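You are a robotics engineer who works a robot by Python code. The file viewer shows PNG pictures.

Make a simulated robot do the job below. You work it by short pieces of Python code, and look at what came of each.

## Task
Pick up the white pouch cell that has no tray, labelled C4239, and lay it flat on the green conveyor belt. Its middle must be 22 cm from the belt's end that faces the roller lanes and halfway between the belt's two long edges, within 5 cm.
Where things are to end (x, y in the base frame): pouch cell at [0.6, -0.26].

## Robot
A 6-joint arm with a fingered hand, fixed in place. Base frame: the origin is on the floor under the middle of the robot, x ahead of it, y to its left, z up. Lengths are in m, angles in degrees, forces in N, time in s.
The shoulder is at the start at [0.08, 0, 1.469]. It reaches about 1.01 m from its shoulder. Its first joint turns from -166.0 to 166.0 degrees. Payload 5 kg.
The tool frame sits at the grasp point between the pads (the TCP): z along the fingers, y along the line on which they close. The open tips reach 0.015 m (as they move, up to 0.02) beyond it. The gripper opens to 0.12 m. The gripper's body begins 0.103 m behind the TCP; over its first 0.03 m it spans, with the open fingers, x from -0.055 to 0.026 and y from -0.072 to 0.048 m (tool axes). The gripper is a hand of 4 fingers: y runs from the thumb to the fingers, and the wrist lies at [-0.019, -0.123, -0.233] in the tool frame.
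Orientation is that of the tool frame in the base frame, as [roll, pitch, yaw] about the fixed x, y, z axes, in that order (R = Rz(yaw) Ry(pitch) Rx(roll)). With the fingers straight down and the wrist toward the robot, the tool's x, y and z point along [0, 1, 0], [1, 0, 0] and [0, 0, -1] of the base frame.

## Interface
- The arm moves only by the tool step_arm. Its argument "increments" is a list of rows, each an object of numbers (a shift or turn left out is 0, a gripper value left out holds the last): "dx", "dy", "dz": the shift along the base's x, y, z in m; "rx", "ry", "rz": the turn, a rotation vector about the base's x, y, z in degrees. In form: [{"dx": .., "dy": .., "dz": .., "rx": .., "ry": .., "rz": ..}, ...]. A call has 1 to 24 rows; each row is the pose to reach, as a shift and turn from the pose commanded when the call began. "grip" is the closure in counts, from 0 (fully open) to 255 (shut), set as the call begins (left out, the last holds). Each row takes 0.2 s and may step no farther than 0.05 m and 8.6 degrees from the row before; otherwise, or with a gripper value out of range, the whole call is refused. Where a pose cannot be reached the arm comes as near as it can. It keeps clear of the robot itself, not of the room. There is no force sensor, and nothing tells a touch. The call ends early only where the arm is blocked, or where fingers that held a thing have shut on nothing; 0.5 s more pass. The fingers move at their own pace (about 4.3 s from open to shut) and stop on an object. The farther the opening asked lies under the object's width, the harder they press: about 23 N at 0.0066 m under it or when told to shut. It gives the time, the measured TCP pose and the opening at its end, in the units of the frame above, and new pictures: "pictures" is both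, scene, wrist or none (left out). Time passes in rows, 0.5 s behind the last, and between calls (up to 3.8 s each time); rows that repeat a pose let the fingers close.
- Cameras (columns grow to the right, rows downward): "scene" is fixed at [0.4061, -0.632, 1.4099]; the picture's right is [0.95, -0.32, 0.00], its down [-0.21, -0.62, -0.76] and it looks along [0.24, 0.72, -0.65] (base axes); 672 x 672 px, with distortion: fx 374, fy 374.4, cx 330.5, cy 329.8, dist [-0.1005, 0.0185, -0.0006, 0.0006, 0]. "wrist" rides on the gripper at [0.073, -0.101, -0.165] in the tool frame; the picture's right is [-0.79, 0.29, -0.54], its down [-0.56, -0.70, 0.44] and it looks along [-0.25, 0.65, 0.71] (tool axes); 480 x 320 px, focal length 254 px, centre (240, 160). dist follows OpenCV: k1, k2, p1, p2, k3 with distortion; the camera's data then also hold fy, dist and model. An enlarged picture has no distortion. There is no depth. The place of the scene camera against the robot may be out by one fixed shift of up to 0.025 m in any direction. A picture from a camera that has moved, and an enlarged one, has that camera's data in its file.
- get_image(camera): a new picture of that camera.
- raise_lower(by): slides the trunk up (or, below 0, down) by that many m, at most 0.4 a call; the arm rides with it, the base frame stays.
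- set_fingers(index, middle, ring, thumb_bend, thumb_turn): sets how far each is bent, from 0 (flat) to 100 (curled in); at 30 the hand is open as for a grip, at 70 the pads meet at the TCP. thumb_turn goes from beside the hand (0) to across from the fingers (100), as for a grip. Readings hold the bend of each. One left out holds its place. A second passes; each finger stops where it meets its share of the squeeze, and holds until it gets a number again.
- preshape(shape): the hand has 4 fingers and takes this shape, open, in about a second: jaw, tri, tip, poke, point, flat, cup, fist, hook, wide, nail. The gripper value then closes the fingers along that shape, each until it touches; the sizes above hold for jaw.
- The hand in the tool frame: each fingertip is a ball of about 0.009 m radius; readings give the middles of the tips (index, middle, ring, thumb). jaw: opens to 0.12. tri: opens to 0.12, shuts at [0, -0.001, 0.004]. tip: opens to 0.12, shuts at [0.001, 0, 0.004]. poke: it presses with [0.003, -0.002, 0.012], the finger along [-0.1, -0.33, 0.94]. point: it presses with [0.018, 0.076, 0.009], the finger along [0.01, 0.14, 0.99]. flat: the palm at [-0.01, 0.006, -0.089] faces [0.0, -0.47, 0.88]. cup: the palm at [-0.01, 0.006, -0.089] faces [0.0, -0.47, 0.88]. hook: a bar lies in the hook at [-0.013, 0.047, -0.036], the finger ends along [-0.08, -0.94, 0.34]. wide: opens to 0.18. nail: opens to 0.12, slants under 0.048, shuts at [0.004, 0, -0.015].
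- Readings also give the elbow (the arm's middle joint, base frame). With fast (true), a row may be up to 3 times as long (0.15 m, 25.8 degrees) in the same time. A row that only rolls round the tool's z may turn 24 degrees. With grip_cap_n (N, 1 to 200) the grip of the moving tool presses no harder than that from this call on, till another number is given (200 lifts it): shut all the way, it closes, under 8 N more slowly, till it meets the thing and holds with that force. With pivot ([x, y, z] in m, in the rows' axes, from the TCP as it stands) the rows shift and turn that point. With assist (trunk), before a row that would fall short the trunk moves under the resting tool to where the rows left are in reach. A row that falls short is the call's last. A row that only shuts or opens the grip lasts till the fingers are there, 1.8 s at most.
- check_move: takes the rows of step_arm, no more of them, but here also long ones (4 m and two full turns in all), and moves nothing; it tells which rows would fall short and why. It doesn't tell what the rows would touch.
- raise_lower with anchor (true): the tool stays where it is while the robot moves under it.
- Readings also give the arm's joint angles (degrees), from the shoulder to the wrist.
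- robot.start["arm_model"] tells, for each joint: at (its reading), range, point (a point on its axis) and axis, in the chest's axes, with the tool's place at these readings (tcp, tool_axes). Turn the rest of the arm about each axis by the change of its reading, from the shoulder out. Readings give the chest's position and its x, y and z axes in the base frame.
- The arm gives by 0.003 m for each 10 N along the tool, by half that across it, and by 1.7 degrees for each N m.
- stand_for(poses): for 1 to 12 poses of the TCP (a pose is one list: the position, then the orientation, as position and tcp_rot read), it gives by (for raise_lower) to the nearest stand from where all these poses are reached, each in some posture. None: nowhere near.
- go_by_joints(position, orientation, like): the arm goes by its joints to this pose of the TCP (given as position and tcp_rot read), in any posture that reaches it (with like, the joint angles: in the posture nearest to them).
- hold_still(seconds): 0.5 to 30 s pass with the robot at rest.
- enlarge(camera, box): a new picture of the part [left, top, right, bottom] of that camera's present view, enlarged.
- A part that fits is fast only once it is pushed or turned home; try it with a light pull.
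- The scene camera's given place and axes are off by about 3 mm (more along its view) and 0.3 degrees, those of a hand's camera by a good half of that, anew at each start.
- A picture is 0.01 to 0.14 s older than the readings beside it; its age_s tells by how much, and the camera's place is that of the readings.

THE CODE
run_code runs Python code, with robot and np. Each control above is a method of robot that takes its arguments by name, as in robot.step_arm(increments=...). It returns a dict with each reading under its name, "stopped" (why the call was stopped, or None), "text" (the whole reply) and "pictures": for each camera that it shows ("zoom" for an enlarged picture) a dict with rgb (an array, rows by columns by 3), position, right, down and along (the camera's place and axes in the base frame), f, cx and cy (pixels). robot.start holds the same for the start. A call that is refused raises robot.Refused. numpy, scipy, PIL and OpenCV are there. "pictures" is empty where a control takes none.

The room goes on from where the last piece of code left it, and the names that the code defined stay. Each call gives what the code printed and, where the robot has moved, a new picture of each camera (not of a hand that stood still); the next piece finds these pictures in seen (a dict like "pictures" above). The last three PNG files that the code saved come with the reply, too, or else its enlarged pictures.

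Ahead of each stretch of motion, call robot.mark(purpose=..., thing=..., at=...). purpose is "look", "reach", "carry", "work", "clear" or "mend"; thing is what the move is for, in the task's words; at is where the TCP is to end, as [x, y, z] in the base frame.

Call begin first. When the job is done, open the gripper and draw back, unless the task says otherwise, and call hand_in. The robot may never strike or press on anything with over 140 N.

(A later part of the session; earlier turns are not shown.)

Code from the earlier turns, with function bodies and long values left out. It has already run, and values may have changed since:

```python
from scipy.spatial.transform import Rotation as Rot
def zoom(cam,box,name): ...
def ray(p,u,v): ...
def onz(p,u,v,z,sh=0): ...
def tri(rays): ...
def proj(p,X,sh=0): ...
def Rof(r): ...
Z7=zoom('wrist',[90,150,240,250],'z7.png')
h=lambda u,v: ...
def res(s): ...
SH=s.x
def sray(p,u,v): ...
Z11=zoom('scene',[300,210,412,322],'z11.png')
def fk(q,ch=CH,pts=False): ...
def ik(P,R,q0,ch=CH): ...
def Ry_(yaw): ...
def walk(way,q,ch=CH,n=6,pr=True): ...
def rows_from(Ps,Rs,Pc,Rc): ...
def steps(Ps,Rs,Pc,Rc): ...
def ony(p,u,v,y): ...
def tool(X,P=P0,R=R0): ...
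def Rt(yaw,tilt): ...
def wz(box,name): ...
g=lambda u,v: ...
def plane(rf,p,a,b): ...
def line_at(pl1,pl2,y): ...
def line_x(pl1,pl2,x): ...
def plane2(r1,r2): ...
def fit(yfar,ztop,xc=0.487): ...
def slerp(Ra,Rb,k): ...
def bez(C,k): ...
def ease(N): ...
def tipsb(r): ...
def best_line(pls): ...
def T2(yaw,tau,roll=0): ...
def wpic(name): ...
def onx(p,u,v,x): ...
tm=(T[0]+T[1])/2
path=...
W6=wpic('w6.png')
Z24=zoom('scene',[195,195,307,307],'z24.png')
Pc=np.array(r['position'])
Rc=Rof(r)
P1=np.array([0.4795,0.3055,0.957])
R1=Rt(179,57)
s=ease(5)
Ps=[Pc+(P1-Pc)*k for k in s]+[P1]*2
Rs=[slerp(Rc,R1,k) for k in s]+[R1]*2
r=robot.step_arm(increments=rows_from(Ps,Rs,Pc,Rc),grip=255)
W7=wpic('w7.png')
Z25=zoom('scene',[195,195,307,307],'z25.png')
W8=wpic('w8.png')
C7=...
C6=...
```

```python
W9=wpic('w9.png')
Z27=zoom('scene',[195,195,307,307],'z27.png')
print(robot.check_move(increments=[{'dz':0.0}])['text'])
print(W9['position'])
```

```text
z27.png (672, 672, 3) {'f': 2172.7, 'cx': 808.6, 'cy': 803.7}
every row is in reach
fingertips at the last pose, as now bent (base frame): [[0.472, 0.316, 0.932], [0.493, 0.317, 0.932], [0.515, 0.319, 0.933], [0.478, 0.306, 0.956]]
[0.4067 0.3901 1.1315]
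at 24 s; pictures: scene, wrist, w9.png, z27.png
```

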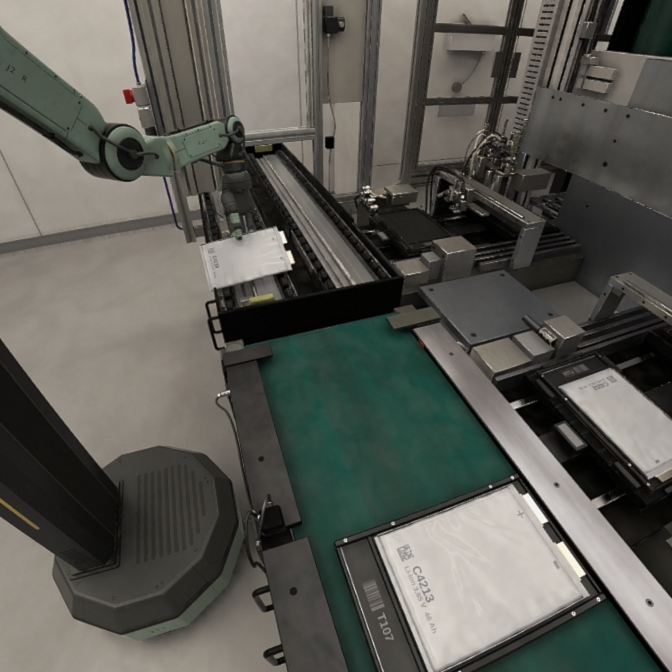

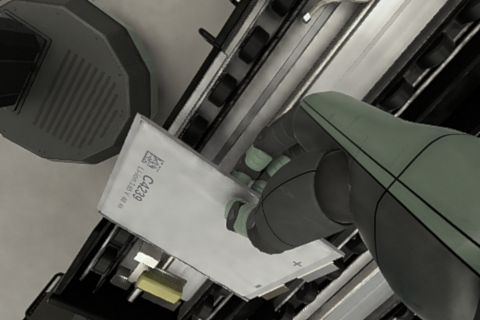

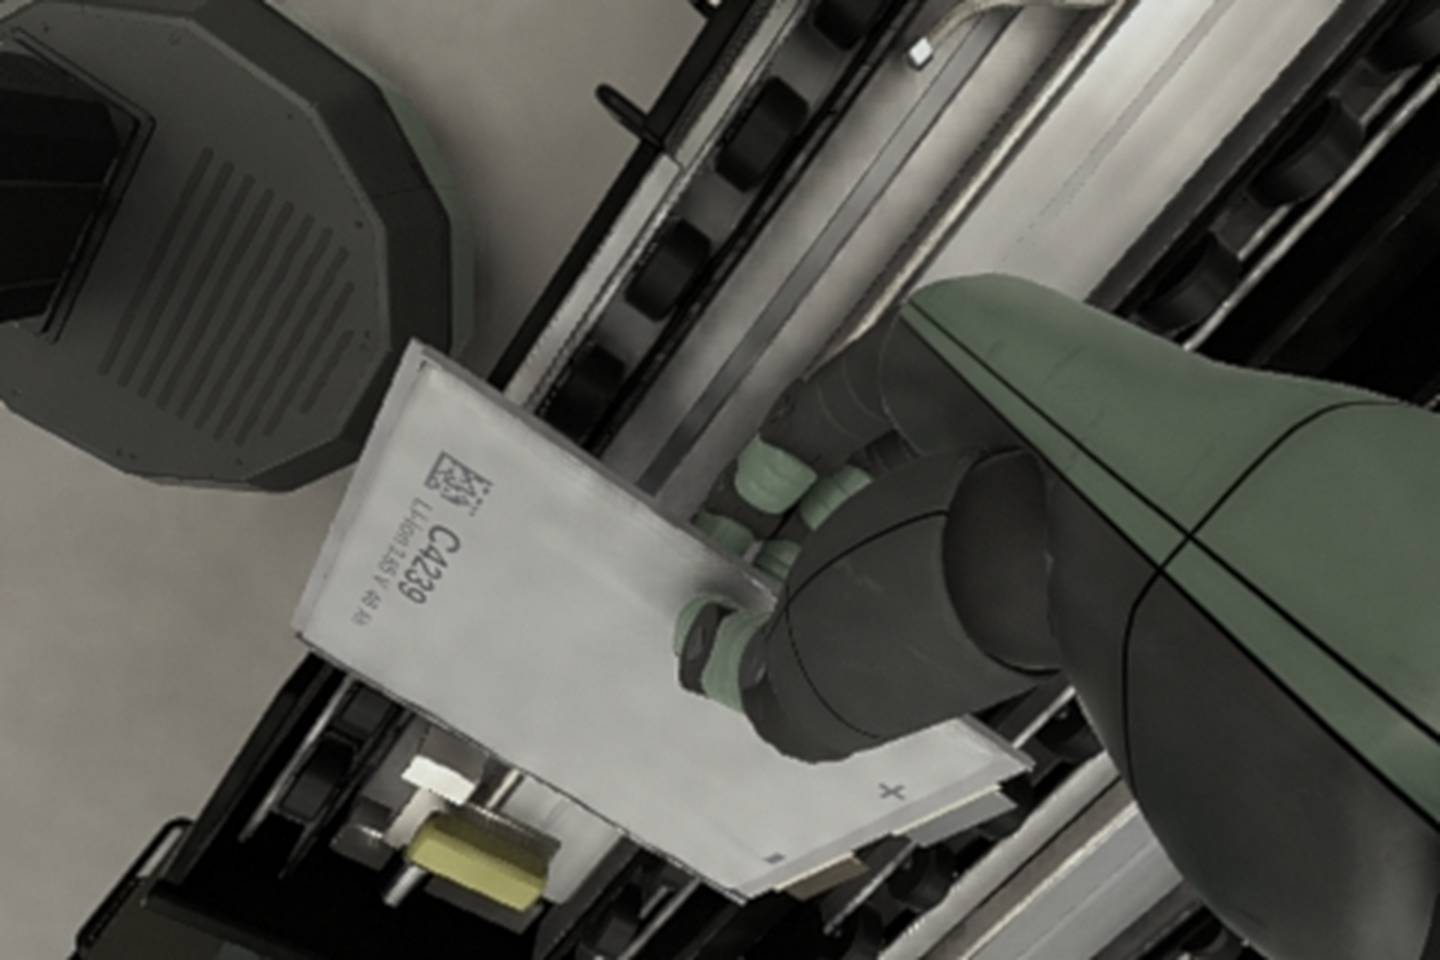

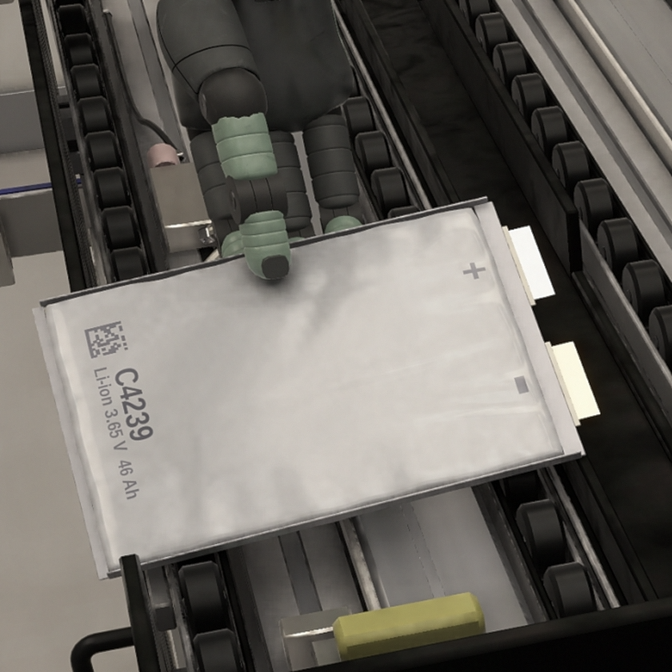

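```python
C=np.array([tri([sray(Z27,*a),ray(W9,*g(*b))])[0] for a,b in (((33,308),(412,337)),((492,203),(1034,765)),((585,454),(747,902)),((99,577),(291,624)))]);print(C)
def cellframe(C):
    ex=(C[1]-C[0]+C[2]-C[3]);ex/=np.linalg.norm(ex);ey=(C[0]-C[3]+C[1]-C[2]);ey-=ex*(ex@ey);ey/=np.linalg.norm(ey)
    return C.mean(0),np.c_[ex,ey,np.cross(ex,ey)]
cc,cR=cellframe(C);print(cc,cR,np.degrees(np.arcsin(cR[2,1])))
tp=np.array([[0.472,0.316,0.932],[0.493,0.317,0.932],[0.515,0.319,0.933],[0.478,0.306,0.956]])
print('tips in cell frame',(tp-cc)@cR)
hinge=cc+cR@[0,-0.075,-0.004];ax=cR[:,0]
Pc=np.array(r['position']);Rc=Rof(r)
CH2=np.array(r['chest position'])
s=ease(12);Ps=[];Rs=[]
for k in s:
    Q=Rot.from_rotvec(ax*np.radians(50*k)).as_matrix()
    Ps.append(hinge+Q@(Pc-hinge-cR[:,1]*0.001*k));Rs.append(Q@Rc)
q=np.array(r['joint angles'])
for p,R in zip(Ps,Rs):
    q,e=ik(p,R,q,CH2);print(p,q.round(0),round(e,4))
rows=rows_from(Ps,Rs,Pc,Rc);print(robot.check_move(increments=rows)['text'])
```

```text
[[0.3746 0.3241 0.9388]
 [0.5844 0.3238 0.9563]
 [0.5893 0.1849 0.9014]
 [0.3802 0.1873 0.8825]]
[0.4821 0.255  0.9197] [[ 0.9962 -0.0264 -0.0826]
 [-0.0065  0.9269 -0.3754]
 [ 0.0865  0.3745  0.9232]] 21.99256762419507
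tips in cell frame [[-0.0094  0.0614 -0.0107]
 [ 0.0115  0.0617 -0.0129]
 [ 0.0335  0.0634 -0.0145]
 [-0.0013  0.0609  0.0147]]
[0.479  0.3039 0.9578] [ -46.   34.    0.   57.  -14. -105.  -45.] 0.0
[0.4785 0.3004 0.9632] [ -45.   32.    0.   63.  -12. -106.  -46.] 0.0
[0.4778 0.2946 0.9711] [ -43.   29.    0.   70.  -10. -107.  -48.] 0.0
[0.477  0.2866 0.9803] [ -41.   26.    0.   78.   -6. -108.  -50.] 0.0
[0.4761 0.2766 0.9898] [ -38.   23.    0.   86.   -1. -109.  -53.] 0.0
[0.4752 0.2649 0.9988] [ -35.   20.    0.   93.    4. -109.  -55.] 0.0
[0.4745 0.2524 1.0064] [ -31.   17.    0.   98.   10. -109.  -57.] 0.0
[0.4739 0.2399 1.0123] [ -27.   14.    0.  102.   16. -108.  -59.] 0.0
[0.4734 0.2285 1.0165] [ -23.   13.    0.  105.   21. -108.  -61.] 0.0
[0.4731 0.2191 1.019 ] [ -19.   11.    0.  107.   26. -107.  -63.] 0.0
[0.473  0.2128 1.0203] [ -17.   10.    0.  107.   29. -107.  -65.] 0.0
[0.4729 0.2105 1.0207] [ -16.   10.    0.  108.   30. -106.  -65.] 0.0
every row is in reach
fingertips at the last pose, as now bent (base frame): [[0.464, 0.237, 1.014], [0.485, 0.238, 1.016], [0.507, 0.24, 1.019], [0.471, 0.212, 1.023]]
at 24 s; pictures: scene, wrist
```

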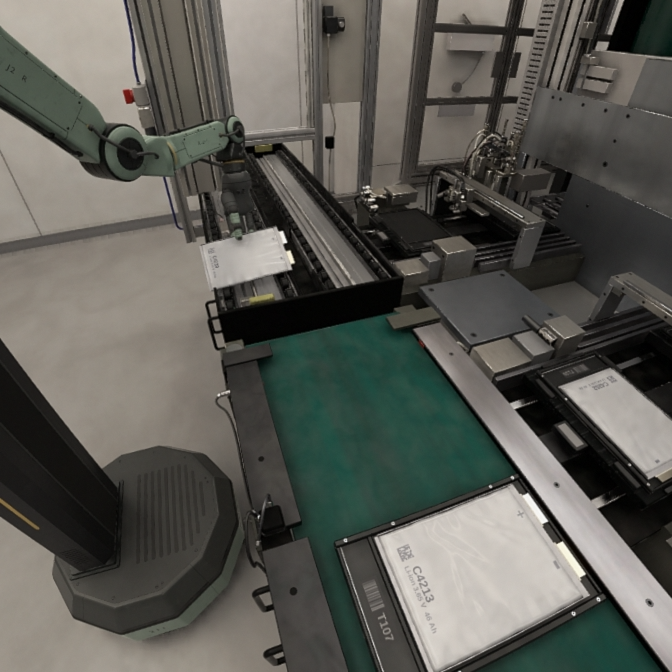

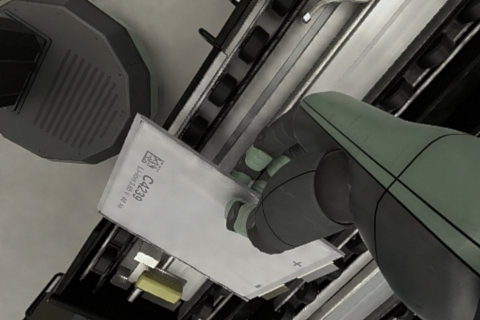

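```python
robot.mark(purpose='carry',thing='white pouch cell C4239',at=[float(x) for x in Ps[-1]])
Cloc=(C-Pc)@Rc
r=robot.step_arm(increments=rows);print(r['text']);print(tipsb(r))
W10=wpic('w10.png')
Z28=zoom('scene',[190,195,312,317],'z28.png')
for c in np.array(r['position'])+Cloc@Rof(r).T: print(c,proj(Z28,c,SH),proj(W10,c)*3)
```

```text
time_s: 27.0
position: [0.4724, 0.21, 1.0229]
tcp_rot: [-172.6, 1.5, -177.1]
gripper_width: 0.0219
shape: wide
bend: [58.0, 59.0, 60.0, 76.0, 100.0]
fingertips: [[0.0081, 0.0269, 0.0037], [-0.0142, 0.0265, 0.0036], [-0.0362, 0.0249, 0.0], [0.0021, 0.0016, -0.0005]]
joint angles: [-16.1, 10.0, 0.0, 108.0, 29.8, -106.7, -65.6]
elbow: [0.1854, 0.0273, 1.1482]
joints allow a turn about the tool's z of: [140.0, -10.0]
trunk travel left (down, up): [-0.818, 0.022]
chest position: [-0.0003, -0.0001, 1.5391]
chest axes: [[1.0, 0.0001, 0.0002], [-0.0001, 1.0, -0.0001], [-0.0002, 0.0001, 1.0]]
[[0.4632 0.2358 1.0156]
 [0.4855 0.2365 1.0163]
 [0.5074 0.2365 1.0206]
 [0.4702 0.2115 1.0231]]
z28.png (672, 672, 3) {'f': 1994.4, 'cx': 770.5, 'cy': 738.9}
[0.3662 0.228  1.0223] [  5.1642 211.4584] [410.1054 342.0414]
[0.5759 0.2289 1.0417] [487.8436 100.7545] [1036.3879  772.9691]
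[0.5898 0.182  0.9005] [566.0368 424.1612] [747.7225 909.68  ]
[0.3806 0.1834 0.8818] [119.973 536.793] [288.6148 628.8279]
at 27 s; pictures: scene, wrist, w10.png, z28.png
```

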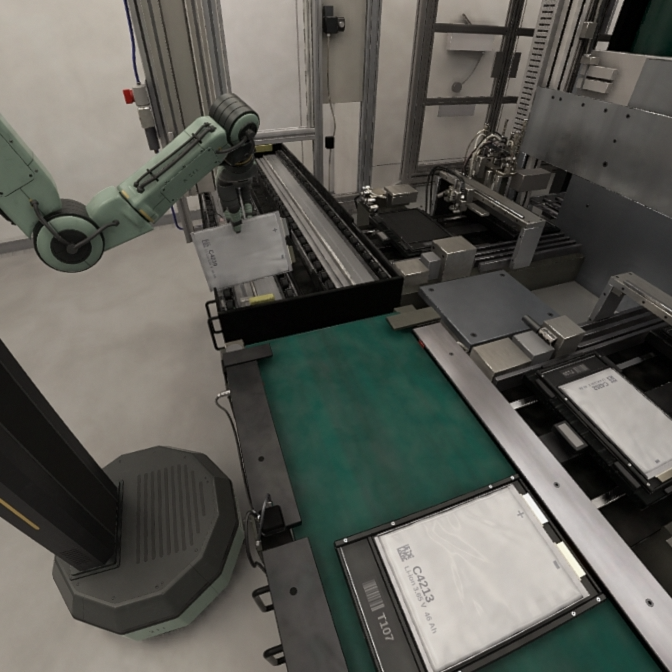

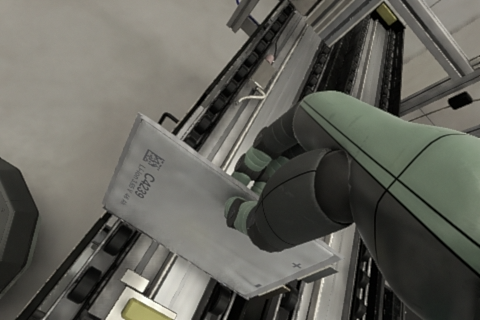

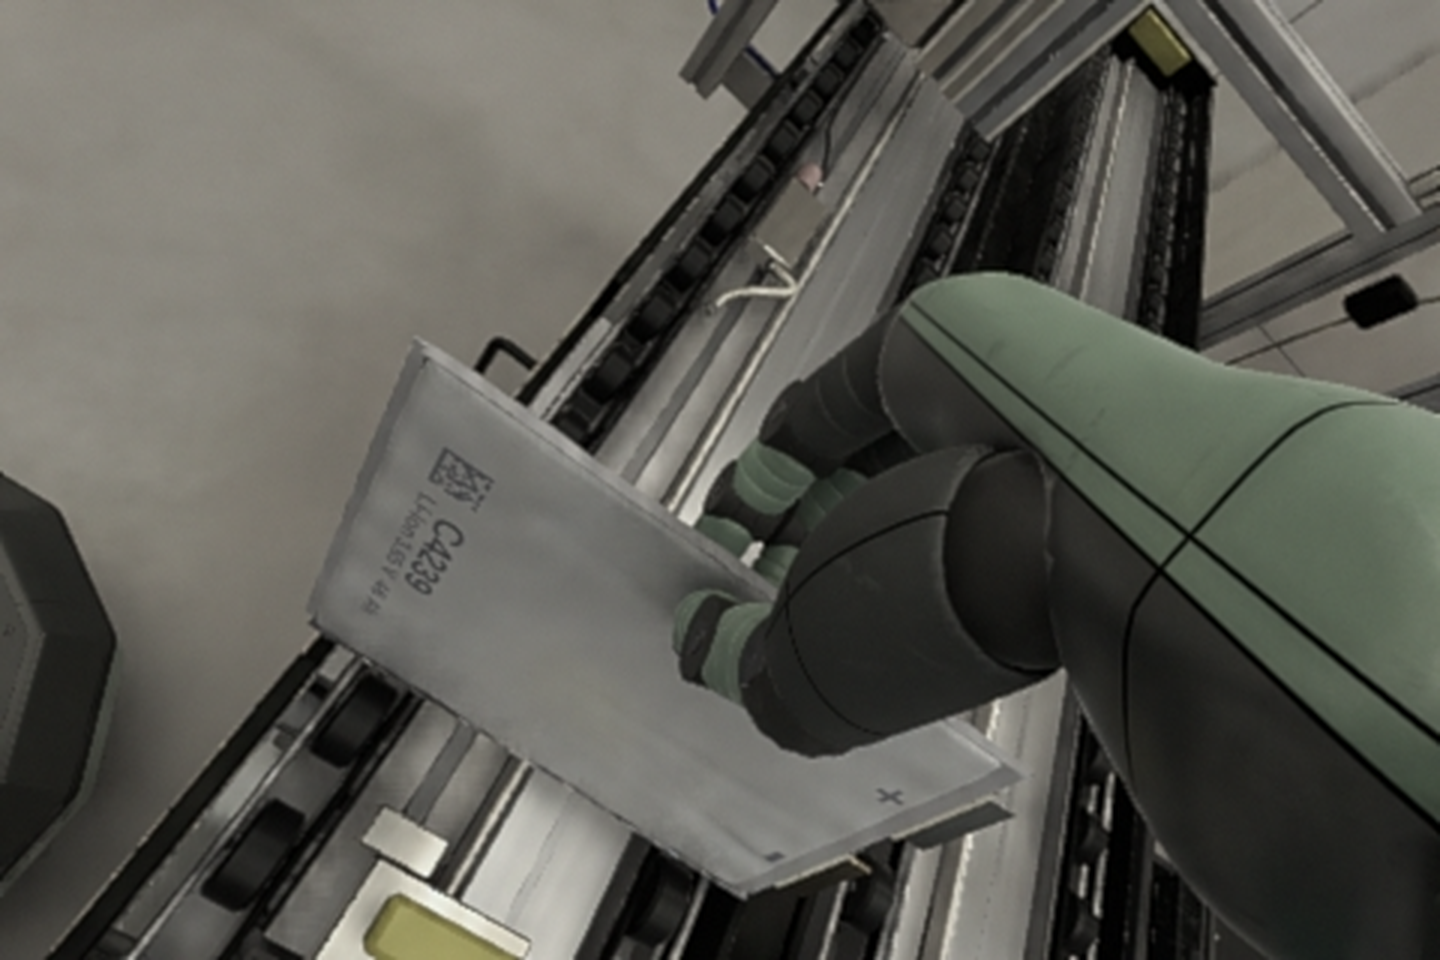

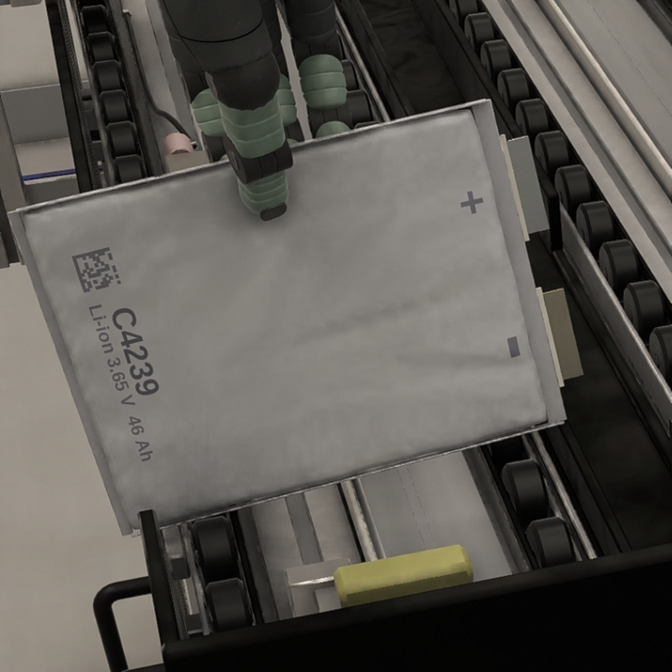

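```python
C=np.array([tri([sray(Z28,*a),ray(W10,*g(*b))])[0] for a,b in (((8,212),(413,336)),((490,101),(1022,775)),((566,421),(745,897)),((122,535),(305,613)))]);print(C)
cc,cR=cellframe(C);print(np.degrees(np.arcsin(cR[2,1])),(tipsb(r)-cc)@cR)
Pc=np.array(r['position']);Rc=Rof(r)
P1=Pc-cR[:,1]*0.02
s=np.r_[0.02,0.15,0.4,0.7,0.92,1];Ps=[Pc+(P1-Pc)*k for k in s];Rs=[Rc]*len(s)
robot.mark(purpose='mend',thing='white pouch cell C4239',at=[float(x) for x in P1])
r=robot.step_arm(increments=rows_from(Ps,Rs,Pc,Rc),grip_cap_n=3);print(r['text']);print(tipsb(r))
W11=wpic('w11.png')
Z29=zoom('scene',[190,195,312,317],'z29.png')
```

```text
[[0.3663 0.2306 1.0208]
 [0.5756 0.228  1.0399]
 [0.5896 0.1864 0.8984]
 [0.3811 0.1919 0.877 ]]
73.54062061153745 [[-0.01    0.0627 -0.0098]
 [ 0.0123  0.0616 -0.0113]
 [ 0.0345  0.0639 -0.0111]
 [-0.0018  0.0628  0.0152]]
time_s: 28.6
position: [0.4738, 0.2042, 1.002]
tcp_rot: [-172.4, 1.5, -177.0]
gripper_width: 0.0212
shape: wide
bend: [58.0, 57.0, 60.0, 72.0, 100.0]
fingertips: [[0.0079, 0.0267, 0.0051], [-0.0137, 0.0282, 0.0041], [-0.0363, 0.0239, 0.0005], [0.0009, -0.0047, 0.0015]]
joint angles: [-15.4, 9.0, 0.0, 105.6, 29.4, -104.3, -67.8]
elbow: [0.1768, 0.0258, 1.1431]
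joints allow a turn about the tool's z of: [150.0, -20.0]
trunk travel left (down, up): [-0.818, 0.022]
chest position: [0.0001, 0.0001, 1.539]
chest axes: [[1.0, 0.0, -0.0001], [0.0, 1.0, -0.0002], [0.0001, 0.0002, 1.0]]
[[0.4648 0.2296 0.9932]
 [0.4862 0.2323 0.9946]
 [0.5089 0.2297 0.9993]
 [0.4732 0.1993 1.0011]]
z29.png (672, 672, 3) {'f': 1994.4, 'cx': 770.5, 'cy': 738.9}
at 29 s; pictures: scene, wrist, w11.png, z29.png
```

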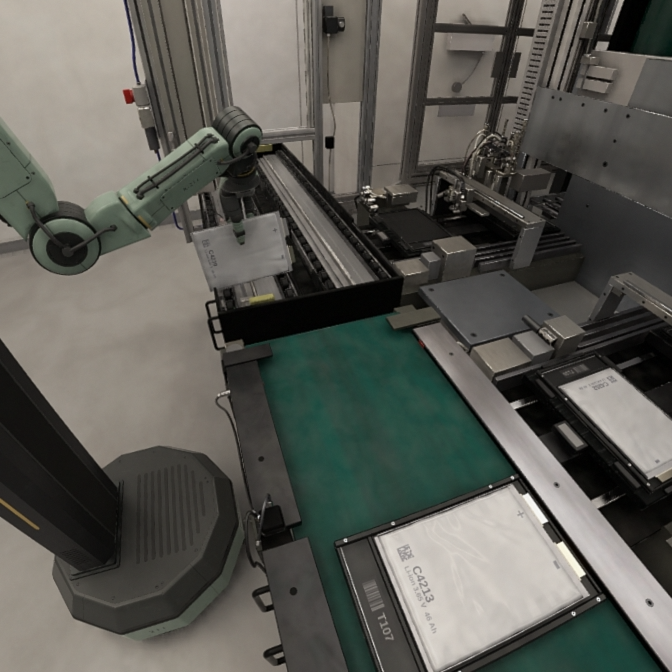

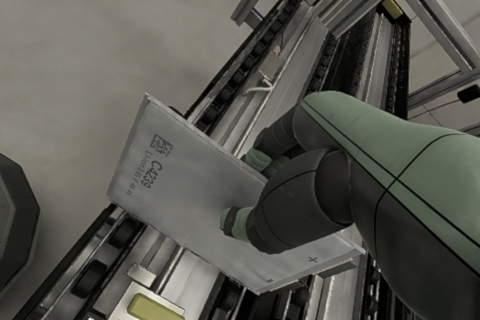

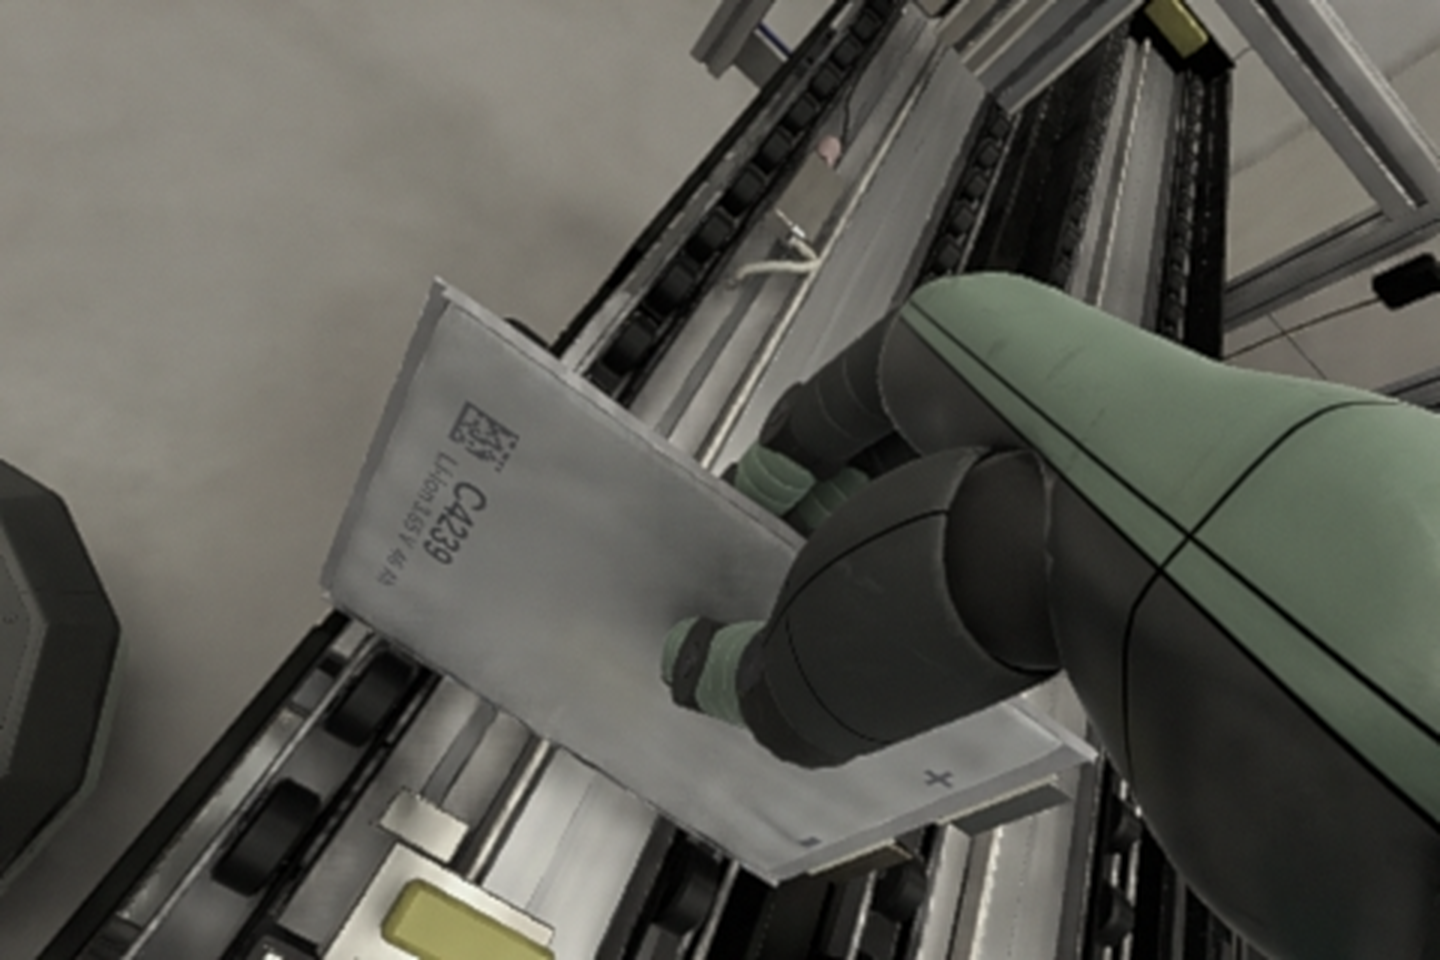

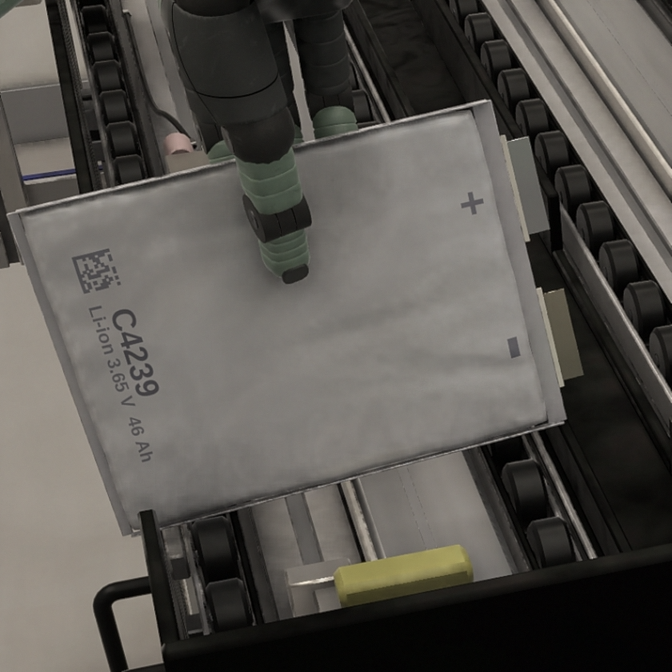

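```python
r=robot.step_arm(increments=[{'dz':0.0}],grip=255,grip_cap_n=200);print(r['text']);print(tipsb(r))
Z30=zoom('scene',[210,290,540,620],'z30.png')
Z31=zoom('scene',[215,315,327,427],'z31.png')
Z32=zoom('scene',[440,410,552,522],'z32.png')
```

```text
time_s: 32.3
position: [0.4738, 0.204, 1.0016]
tcp_rot: [-172.4, 1.4, -177.0]
gripper_width: 0.0175
shape: wide
bend: [60.0, 61.0, 62.0, 74.0, 100.0]
fingertips: [[0.0077, 0.0247, 0.0036], [-0.0138, 0.024, 0.0042], [-0.0367, 0.022, -0.0005], [0.0006, 0.0001, 0.0005]]
joint angles: [-15.4, 9.1, 0.0, 105.5, 29.3, -104.4, -67.8]
elbow: [0.1768, 0.0258, 1.1431]
joints allow a turn about the tool's z of: [150.0, -20.0]
trunk travel left (down, up): [-0.818, 0.022]
chest position: [0.0003, 0.0001, 1.539]
chest axes: [[1.0, 0.0, -0.0003], [0.0, 1.0, -0.0002], [0.0003, 0.0002, 1.0]]
[[0.465  0.2276 0.9946]
 [0.4865 0.2279 0.9946]
 [0.5094 0.2278 1.0001]
 [0.4732 0.204  1.0011]]
z30.png (672, 672, 3) {'f': 699.2, 'cx': 242.8, 'cy': 76.7}
z31.png (672, 672, 3) {'f': 2203.5, 'cx': 692.6, 'cy': 88.8}
z32.png (672, 672, 3) {'f': 2014.2, 'cx': -597.5, 'cy': -433.7}
at 32 s; pictures: scene, wrist, z30.png, z31.png, z32.png
```

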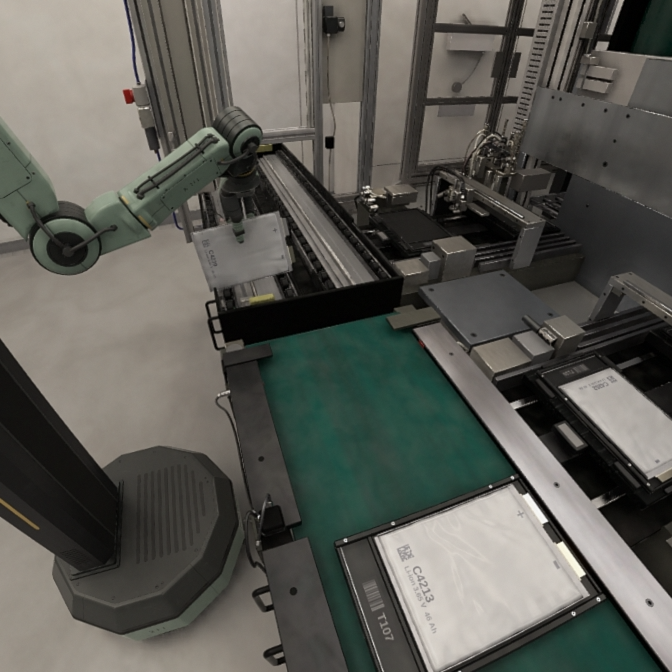

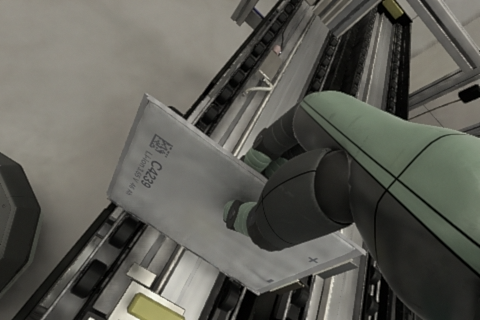

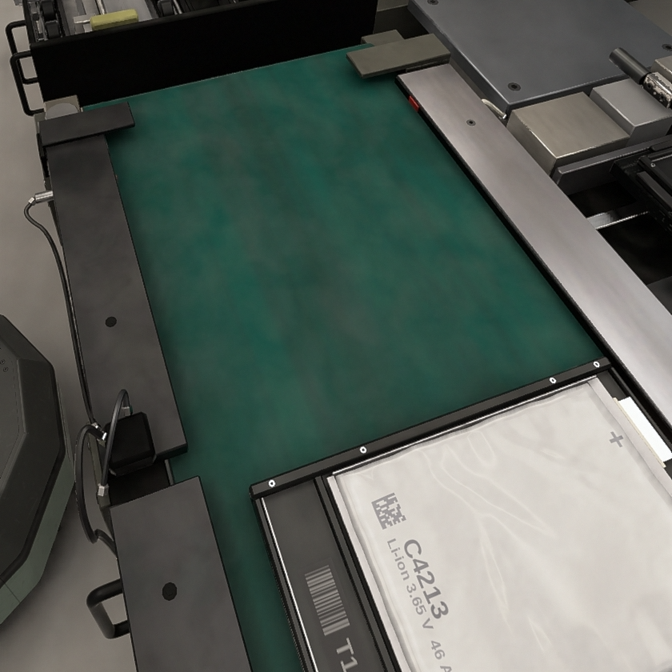

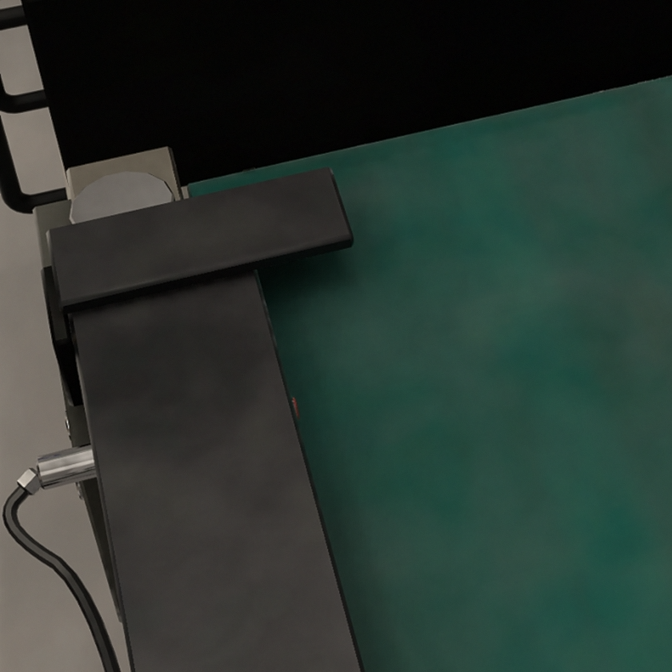

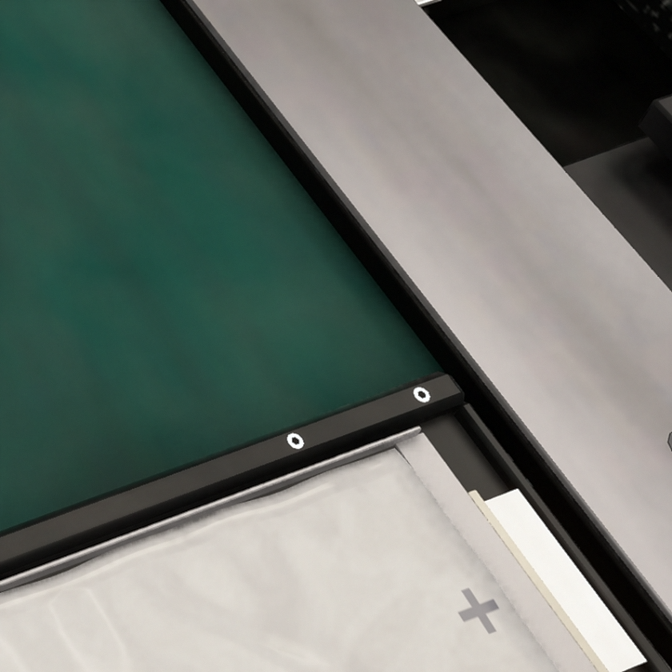

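```python
print('belt corner',tri([sray(Z11,596,617),ray(Z7,*h(222,312))]),tri([sray(Z11,590,612),ray(Z7,*h(180,288))]))
for z in (0.88,0.89,0.90):
    print(z,'end',onz(Z31,190,184,z,SH),onz(Z11,592,612,z,SH),'wrist: edge',onz(Z7,*h(222,312),z),onz(Z7,*h(283,343),z),'seam',onz(Z7,*h(5,610),z),'scene edge',onz(Z11,599,621,z,SH))
print('rails',onz(Z30,108,137,0.914,SH),onz(Z30,186,445,0.914,SH),onz(Z30,399,76,0.914,SH),onz(Z30,612,352,0.914,SH),'tray',onz(Z30,250,487,0.915,SH),onz(Z30,603,358,0.915,SH),'left tab',onz(Z31,352,238,0.922,SH),onz(Z31,330,168,0.922,SH))
W12=wpic('w12.png');Z33=zoom('scene',[190,195,312,317],'z33.png')
Pc=np.array(r['position']);Rc=Rof(r)
cc,cR=cellframe(C)
relP=cR.T@(Pc-cc);relR=cR.T@Rc;print(relP,relR,(tipsb(r)-cc)@cR)
def cellR(slope,yaw=0,inpl=0): return Rot.from_euler('ZXZ',[yaw,slope,inpl],degrees=True).as_matrix()
def hand_for(edge,Rcell):
    c=np.array(edge)+Rcell@[0,0.075,0.004]
    return c+Rcell@relP,Rcell@relR
print(Rot.from_matrix(cR).as_euler('ZXZ',degrees=True),cc+cR@[0,-0.075,-0.004])
for sl in (73,65,55):
  for ip in (0,5,10):
    out=[]
    for e_ in ([0.485,0.19,0.92],[0.5,0.16,0.945],[0.55,0.06,0.95],[0.59,-0.05,0.95],[0.6,-0.15,0.95],[0.6,-0.28,0.93],[0.6,-0.335,0.895]):
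        q,e=ik(*hand_for(e_,cellR(sl,0,ip)),[0,20,0,90,20,-105,-80],CH2);out.append((int(q[3]),int(q[5])) if e<1e-4 else None)
    print(sl,ip,out)
for sl in (55,40,25,10): print(sl,ik(*hand_for([0.6,-0.335,0.895],cellR(sl)),[0,20,0,90,20,-105,-80],CH2))
```

```text
belt corner (array([ 0.7659, -0.0687,  0.9087]), [np.float64(0.0008843750379035689), np.float64(0.000884375037903462)]) (array([ 0.7697, -0.0569,  0.9011]), [np.float64(0.00019369724717691194), np.float64(0.0001936972471766415)])
0.88 end [ 0.4349 -0.0344  0.88  ] [ 0.7847 -0.0337  0.88  ] wrist: edge [ 0.7784 -0.0683  0.88  ] [ 0.7794 -0.086   0.88  ] seam [ 0.6915 -0.0684  0.88  ] scene edge [ 0.7847 -0.0396  0.88  ]
0.89 end [ 0.4346 -0.0455  0.89  ] [ 0.7778 -0.0448  0.89  ] wrist: edge [ 0.7744 -0.0685  0.89  ] [ 0.7753 -0.0858  0.89  ] seam [ 0.6894 -0.0686  0.89  ] scene edge [ 0.7778 -0.0506  0.89  ]
0.9 end [ 0.4344 -0.0566  0.9   ] [ 0.7709 -0.056   0.9   ] wrist: edge [ 0.7703 -0.0687  0.9   ] [ 0.7713 -0.0856  0.9   ] seam [ 0.6872 -0.0688  0.9   ] scene edge [ 0.7709 -0.0616  0.9   ]
rails [ 0.4501 -0.1228  0.914 ] [ 0.4474 -0.4231  0.914 ] [ 0.7626 -0.1322  0.914 ] [ 0.7615 -0.4606  0.914 ] tray [ 0.4793 -0.4611  0.915 ] [ 0.7514 -0.4626  0.915 ] left tab [ 0.4776 -0.1217  0.922 ] [ 0.4776 -0.088   0.922 ]
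z33.png (672, 672, 3) {'f': 1994.4, 'cx': 770.5, 'cy': 738.9}
[-0.0001  0.0398  0.0166] [[-0.9948 -0.0803 -0.0621]
 [ 0.0501  0.1442 -0.9883]
 [ 0.0883 -0.9863 -0.1394]] [[-0.01    0.0402 -0.0076]
 [ 0.0114  0.0384 -0.0089]
 [ 0.0346  0.0416 -0.0083]
 [-0.0008  0.0394  0.0164]]
[-2.6464 74.5495  5.7444] [0.4849 0.1929 0.886 ]
73 0 [(102, -112), (103, -117), (95, -121), (83, -122), (73, -122), (51, -116), (20, -100)]
73 5 [(107, -111), (108, -115), (101, -120), (90, -121), (80, -122), (60, -118), (41, -108)]
73 10 [(112, -108), (114, -113), (107, -118), (96, -120), (87, -122), (68, -118), (52, -110)]
65 0 [(100, -114), (101, -118), (95, -121), (86, -122), (78, -122), (61, -116), (45, -107)]
65 5 [(105, -112), (107, -117), (101, -120), (93, -121), (85, -122), (70, -117), (56, -109)]
65 10 [(110, -110), (112, -115), (107, -118), (99, -120), (92, -121), (77, -117), (64, -110)]
55 0 [(94, -115), (96, -119), (93, -121), (87, -121), (82, -121), (70, -115), (57, -107)]
55 5 [(99, -114), (102, -118), (99, -120), (93, -120), (89, -120), (77, -115), (66, -108)]
55 10 [(104, -112), (107, -117), (105, -119), (99, -119), (95, -119), (84, -115), (74, -108)]
55 (array([  27.1994,   40.023 ,    0.    ,   57.9845,    6.6586, -107.5751, -117.7512]), np.float64(1.6468548382439054e-11))
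40 (array([  19.2084,   33.1376,    0.    ,   66.3017,   -6.6272, -103.0914, -111.8009]), np.float64(1.564701541973253e-07))
25 (array([  11.2939,   29.2504,    0.    ,   64.9811,  -20.6716,  -95.6772, -103.6486]), np.float64(5.235490197940082e-07))
10 (array([  4.4583,  29.2739,   0.    ,  53.4735, -35.165 , -87.1438, -91.0258]), np.float64(7.983052652305001e-10))
at 32 s; pictures: w12.png, z33.png
```

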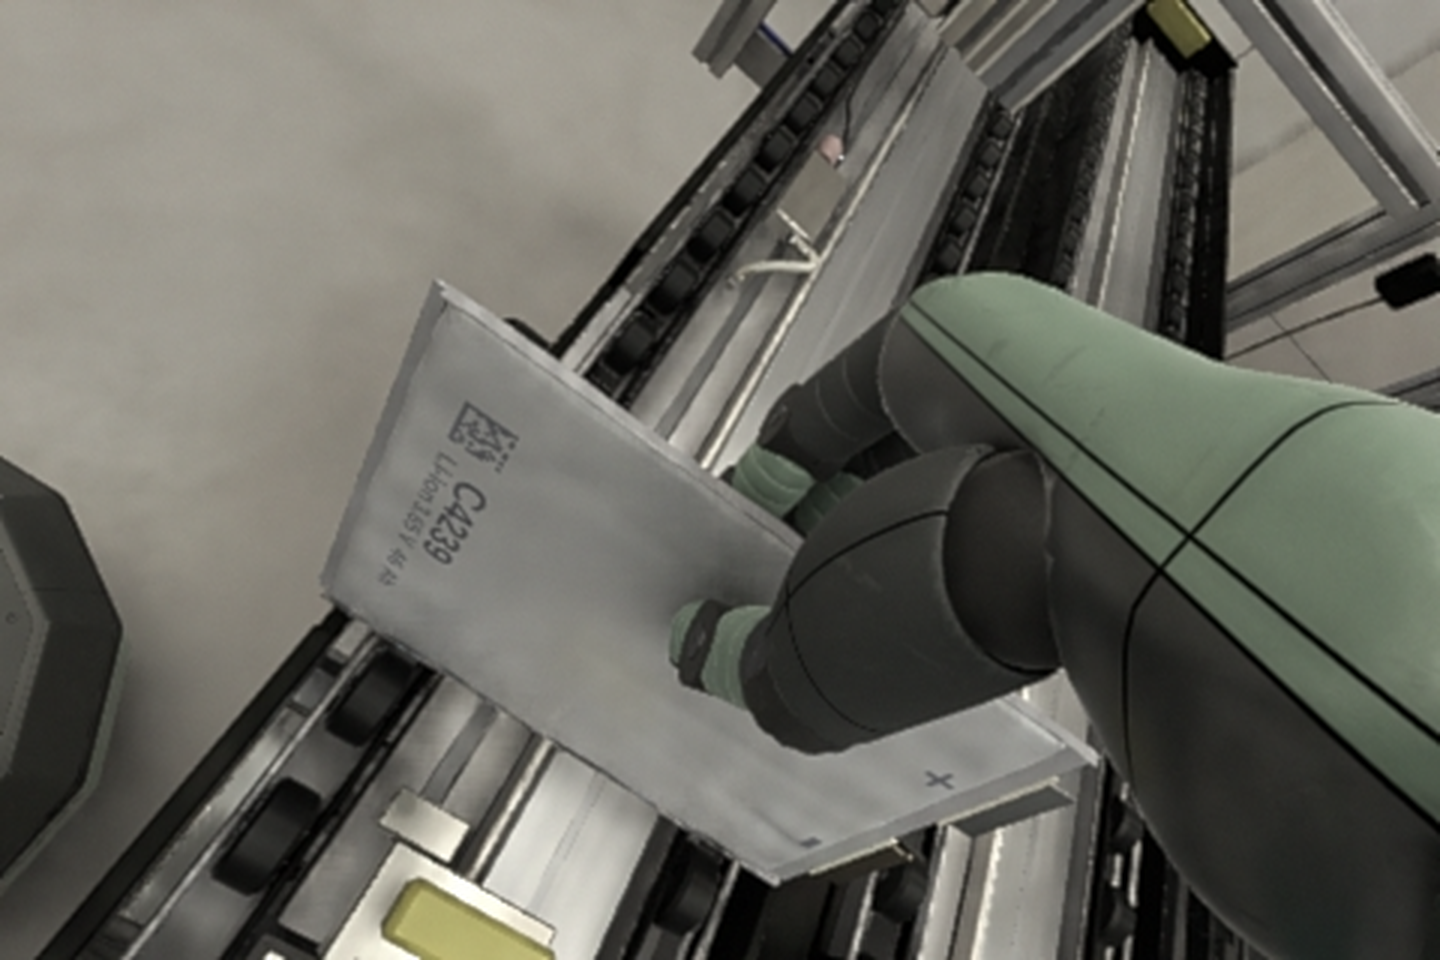

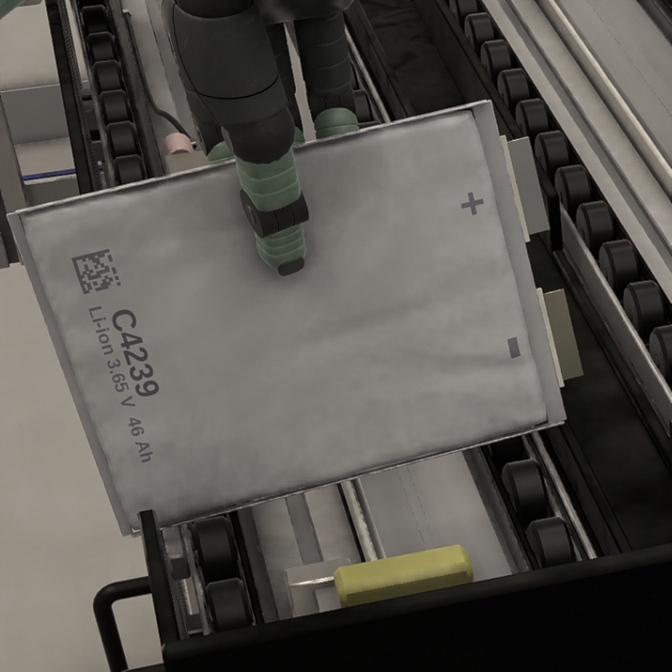

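```python
Pend,Rend=hand_for([0.6,-0.335,0.9],cellR(20));print(Pend)
robot.mark(purpose='carry',thing='white pouch cell C4239',at=[float(x) for x in Pend])
rows=[{'dz':z,'dy':z*0.1} for z in (0.002,0.007,0.014,0.020,0.024)]
c=robot.check_move(increments=rows)['text'];print(c)
if c.startswith('every row'):
    r=robot.step_arm(increments=rows);print(r['text']);print(tipsb(r))
    W13=wpic('w13.png');Z34=zoom('scene',[185,190,307,312],'z34.png')
```

```text
[ 0.5999 -0.2342  0.9586]
every row is in reach
fingertips at the last pose, as now bent (base frame): [[0.465, 0.231, 1.02], [0.487, 0.231, 1.02], [0.509, 0.23, 1.025], [0.473, 0.207, 1.026]]
time_s: 34.2
position: [0.4738, 0.2076, 1.0255]
tcp_rot: [-172.3, 1.4, -177.1]
gripper_width: 0.0173
shape: wide
bend: [60.0, 61.0, 62.0, 73.0, 100.0]
fingertips: [[0.0077, 0.0247, 0.0036], [-0.0138, 0.024, 0.0042], [-0.0367, 0.022, -0.0005], [0.0006, 0.0001, 0.0005]]
joint angles: [-15.8, 10.4, 0.0, 108.2, 29.8, -107.7, -65.4]
elbow: [0.1865, 0.0296, 1.1442]
joints allow a turn about the tool's z of: [140.0, -10.0]
trunk travel left (down, up): [-0.818, 0.022]
chest position: [0.0015, 0.0002, 1.5389]
chest axes: [[1.0, 0.0, -0.0006], [0.0, 1.0, -0.0003], [0.0006, 0.0003, 1.0]]
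[[0.4651 0.2312 1.0184]
 [0.4866 0.2315 1.0185]
 [0.5094 0.2313 1.0239]
 [0.4732 0.2076 1.025 ]]
z34.png (672, 672, 3) {'f': 1988.4, 'cx': 797.0, 'cy': 765.3}
at 34 s; pictures: scene, wrist, w13.png, z34.png
```

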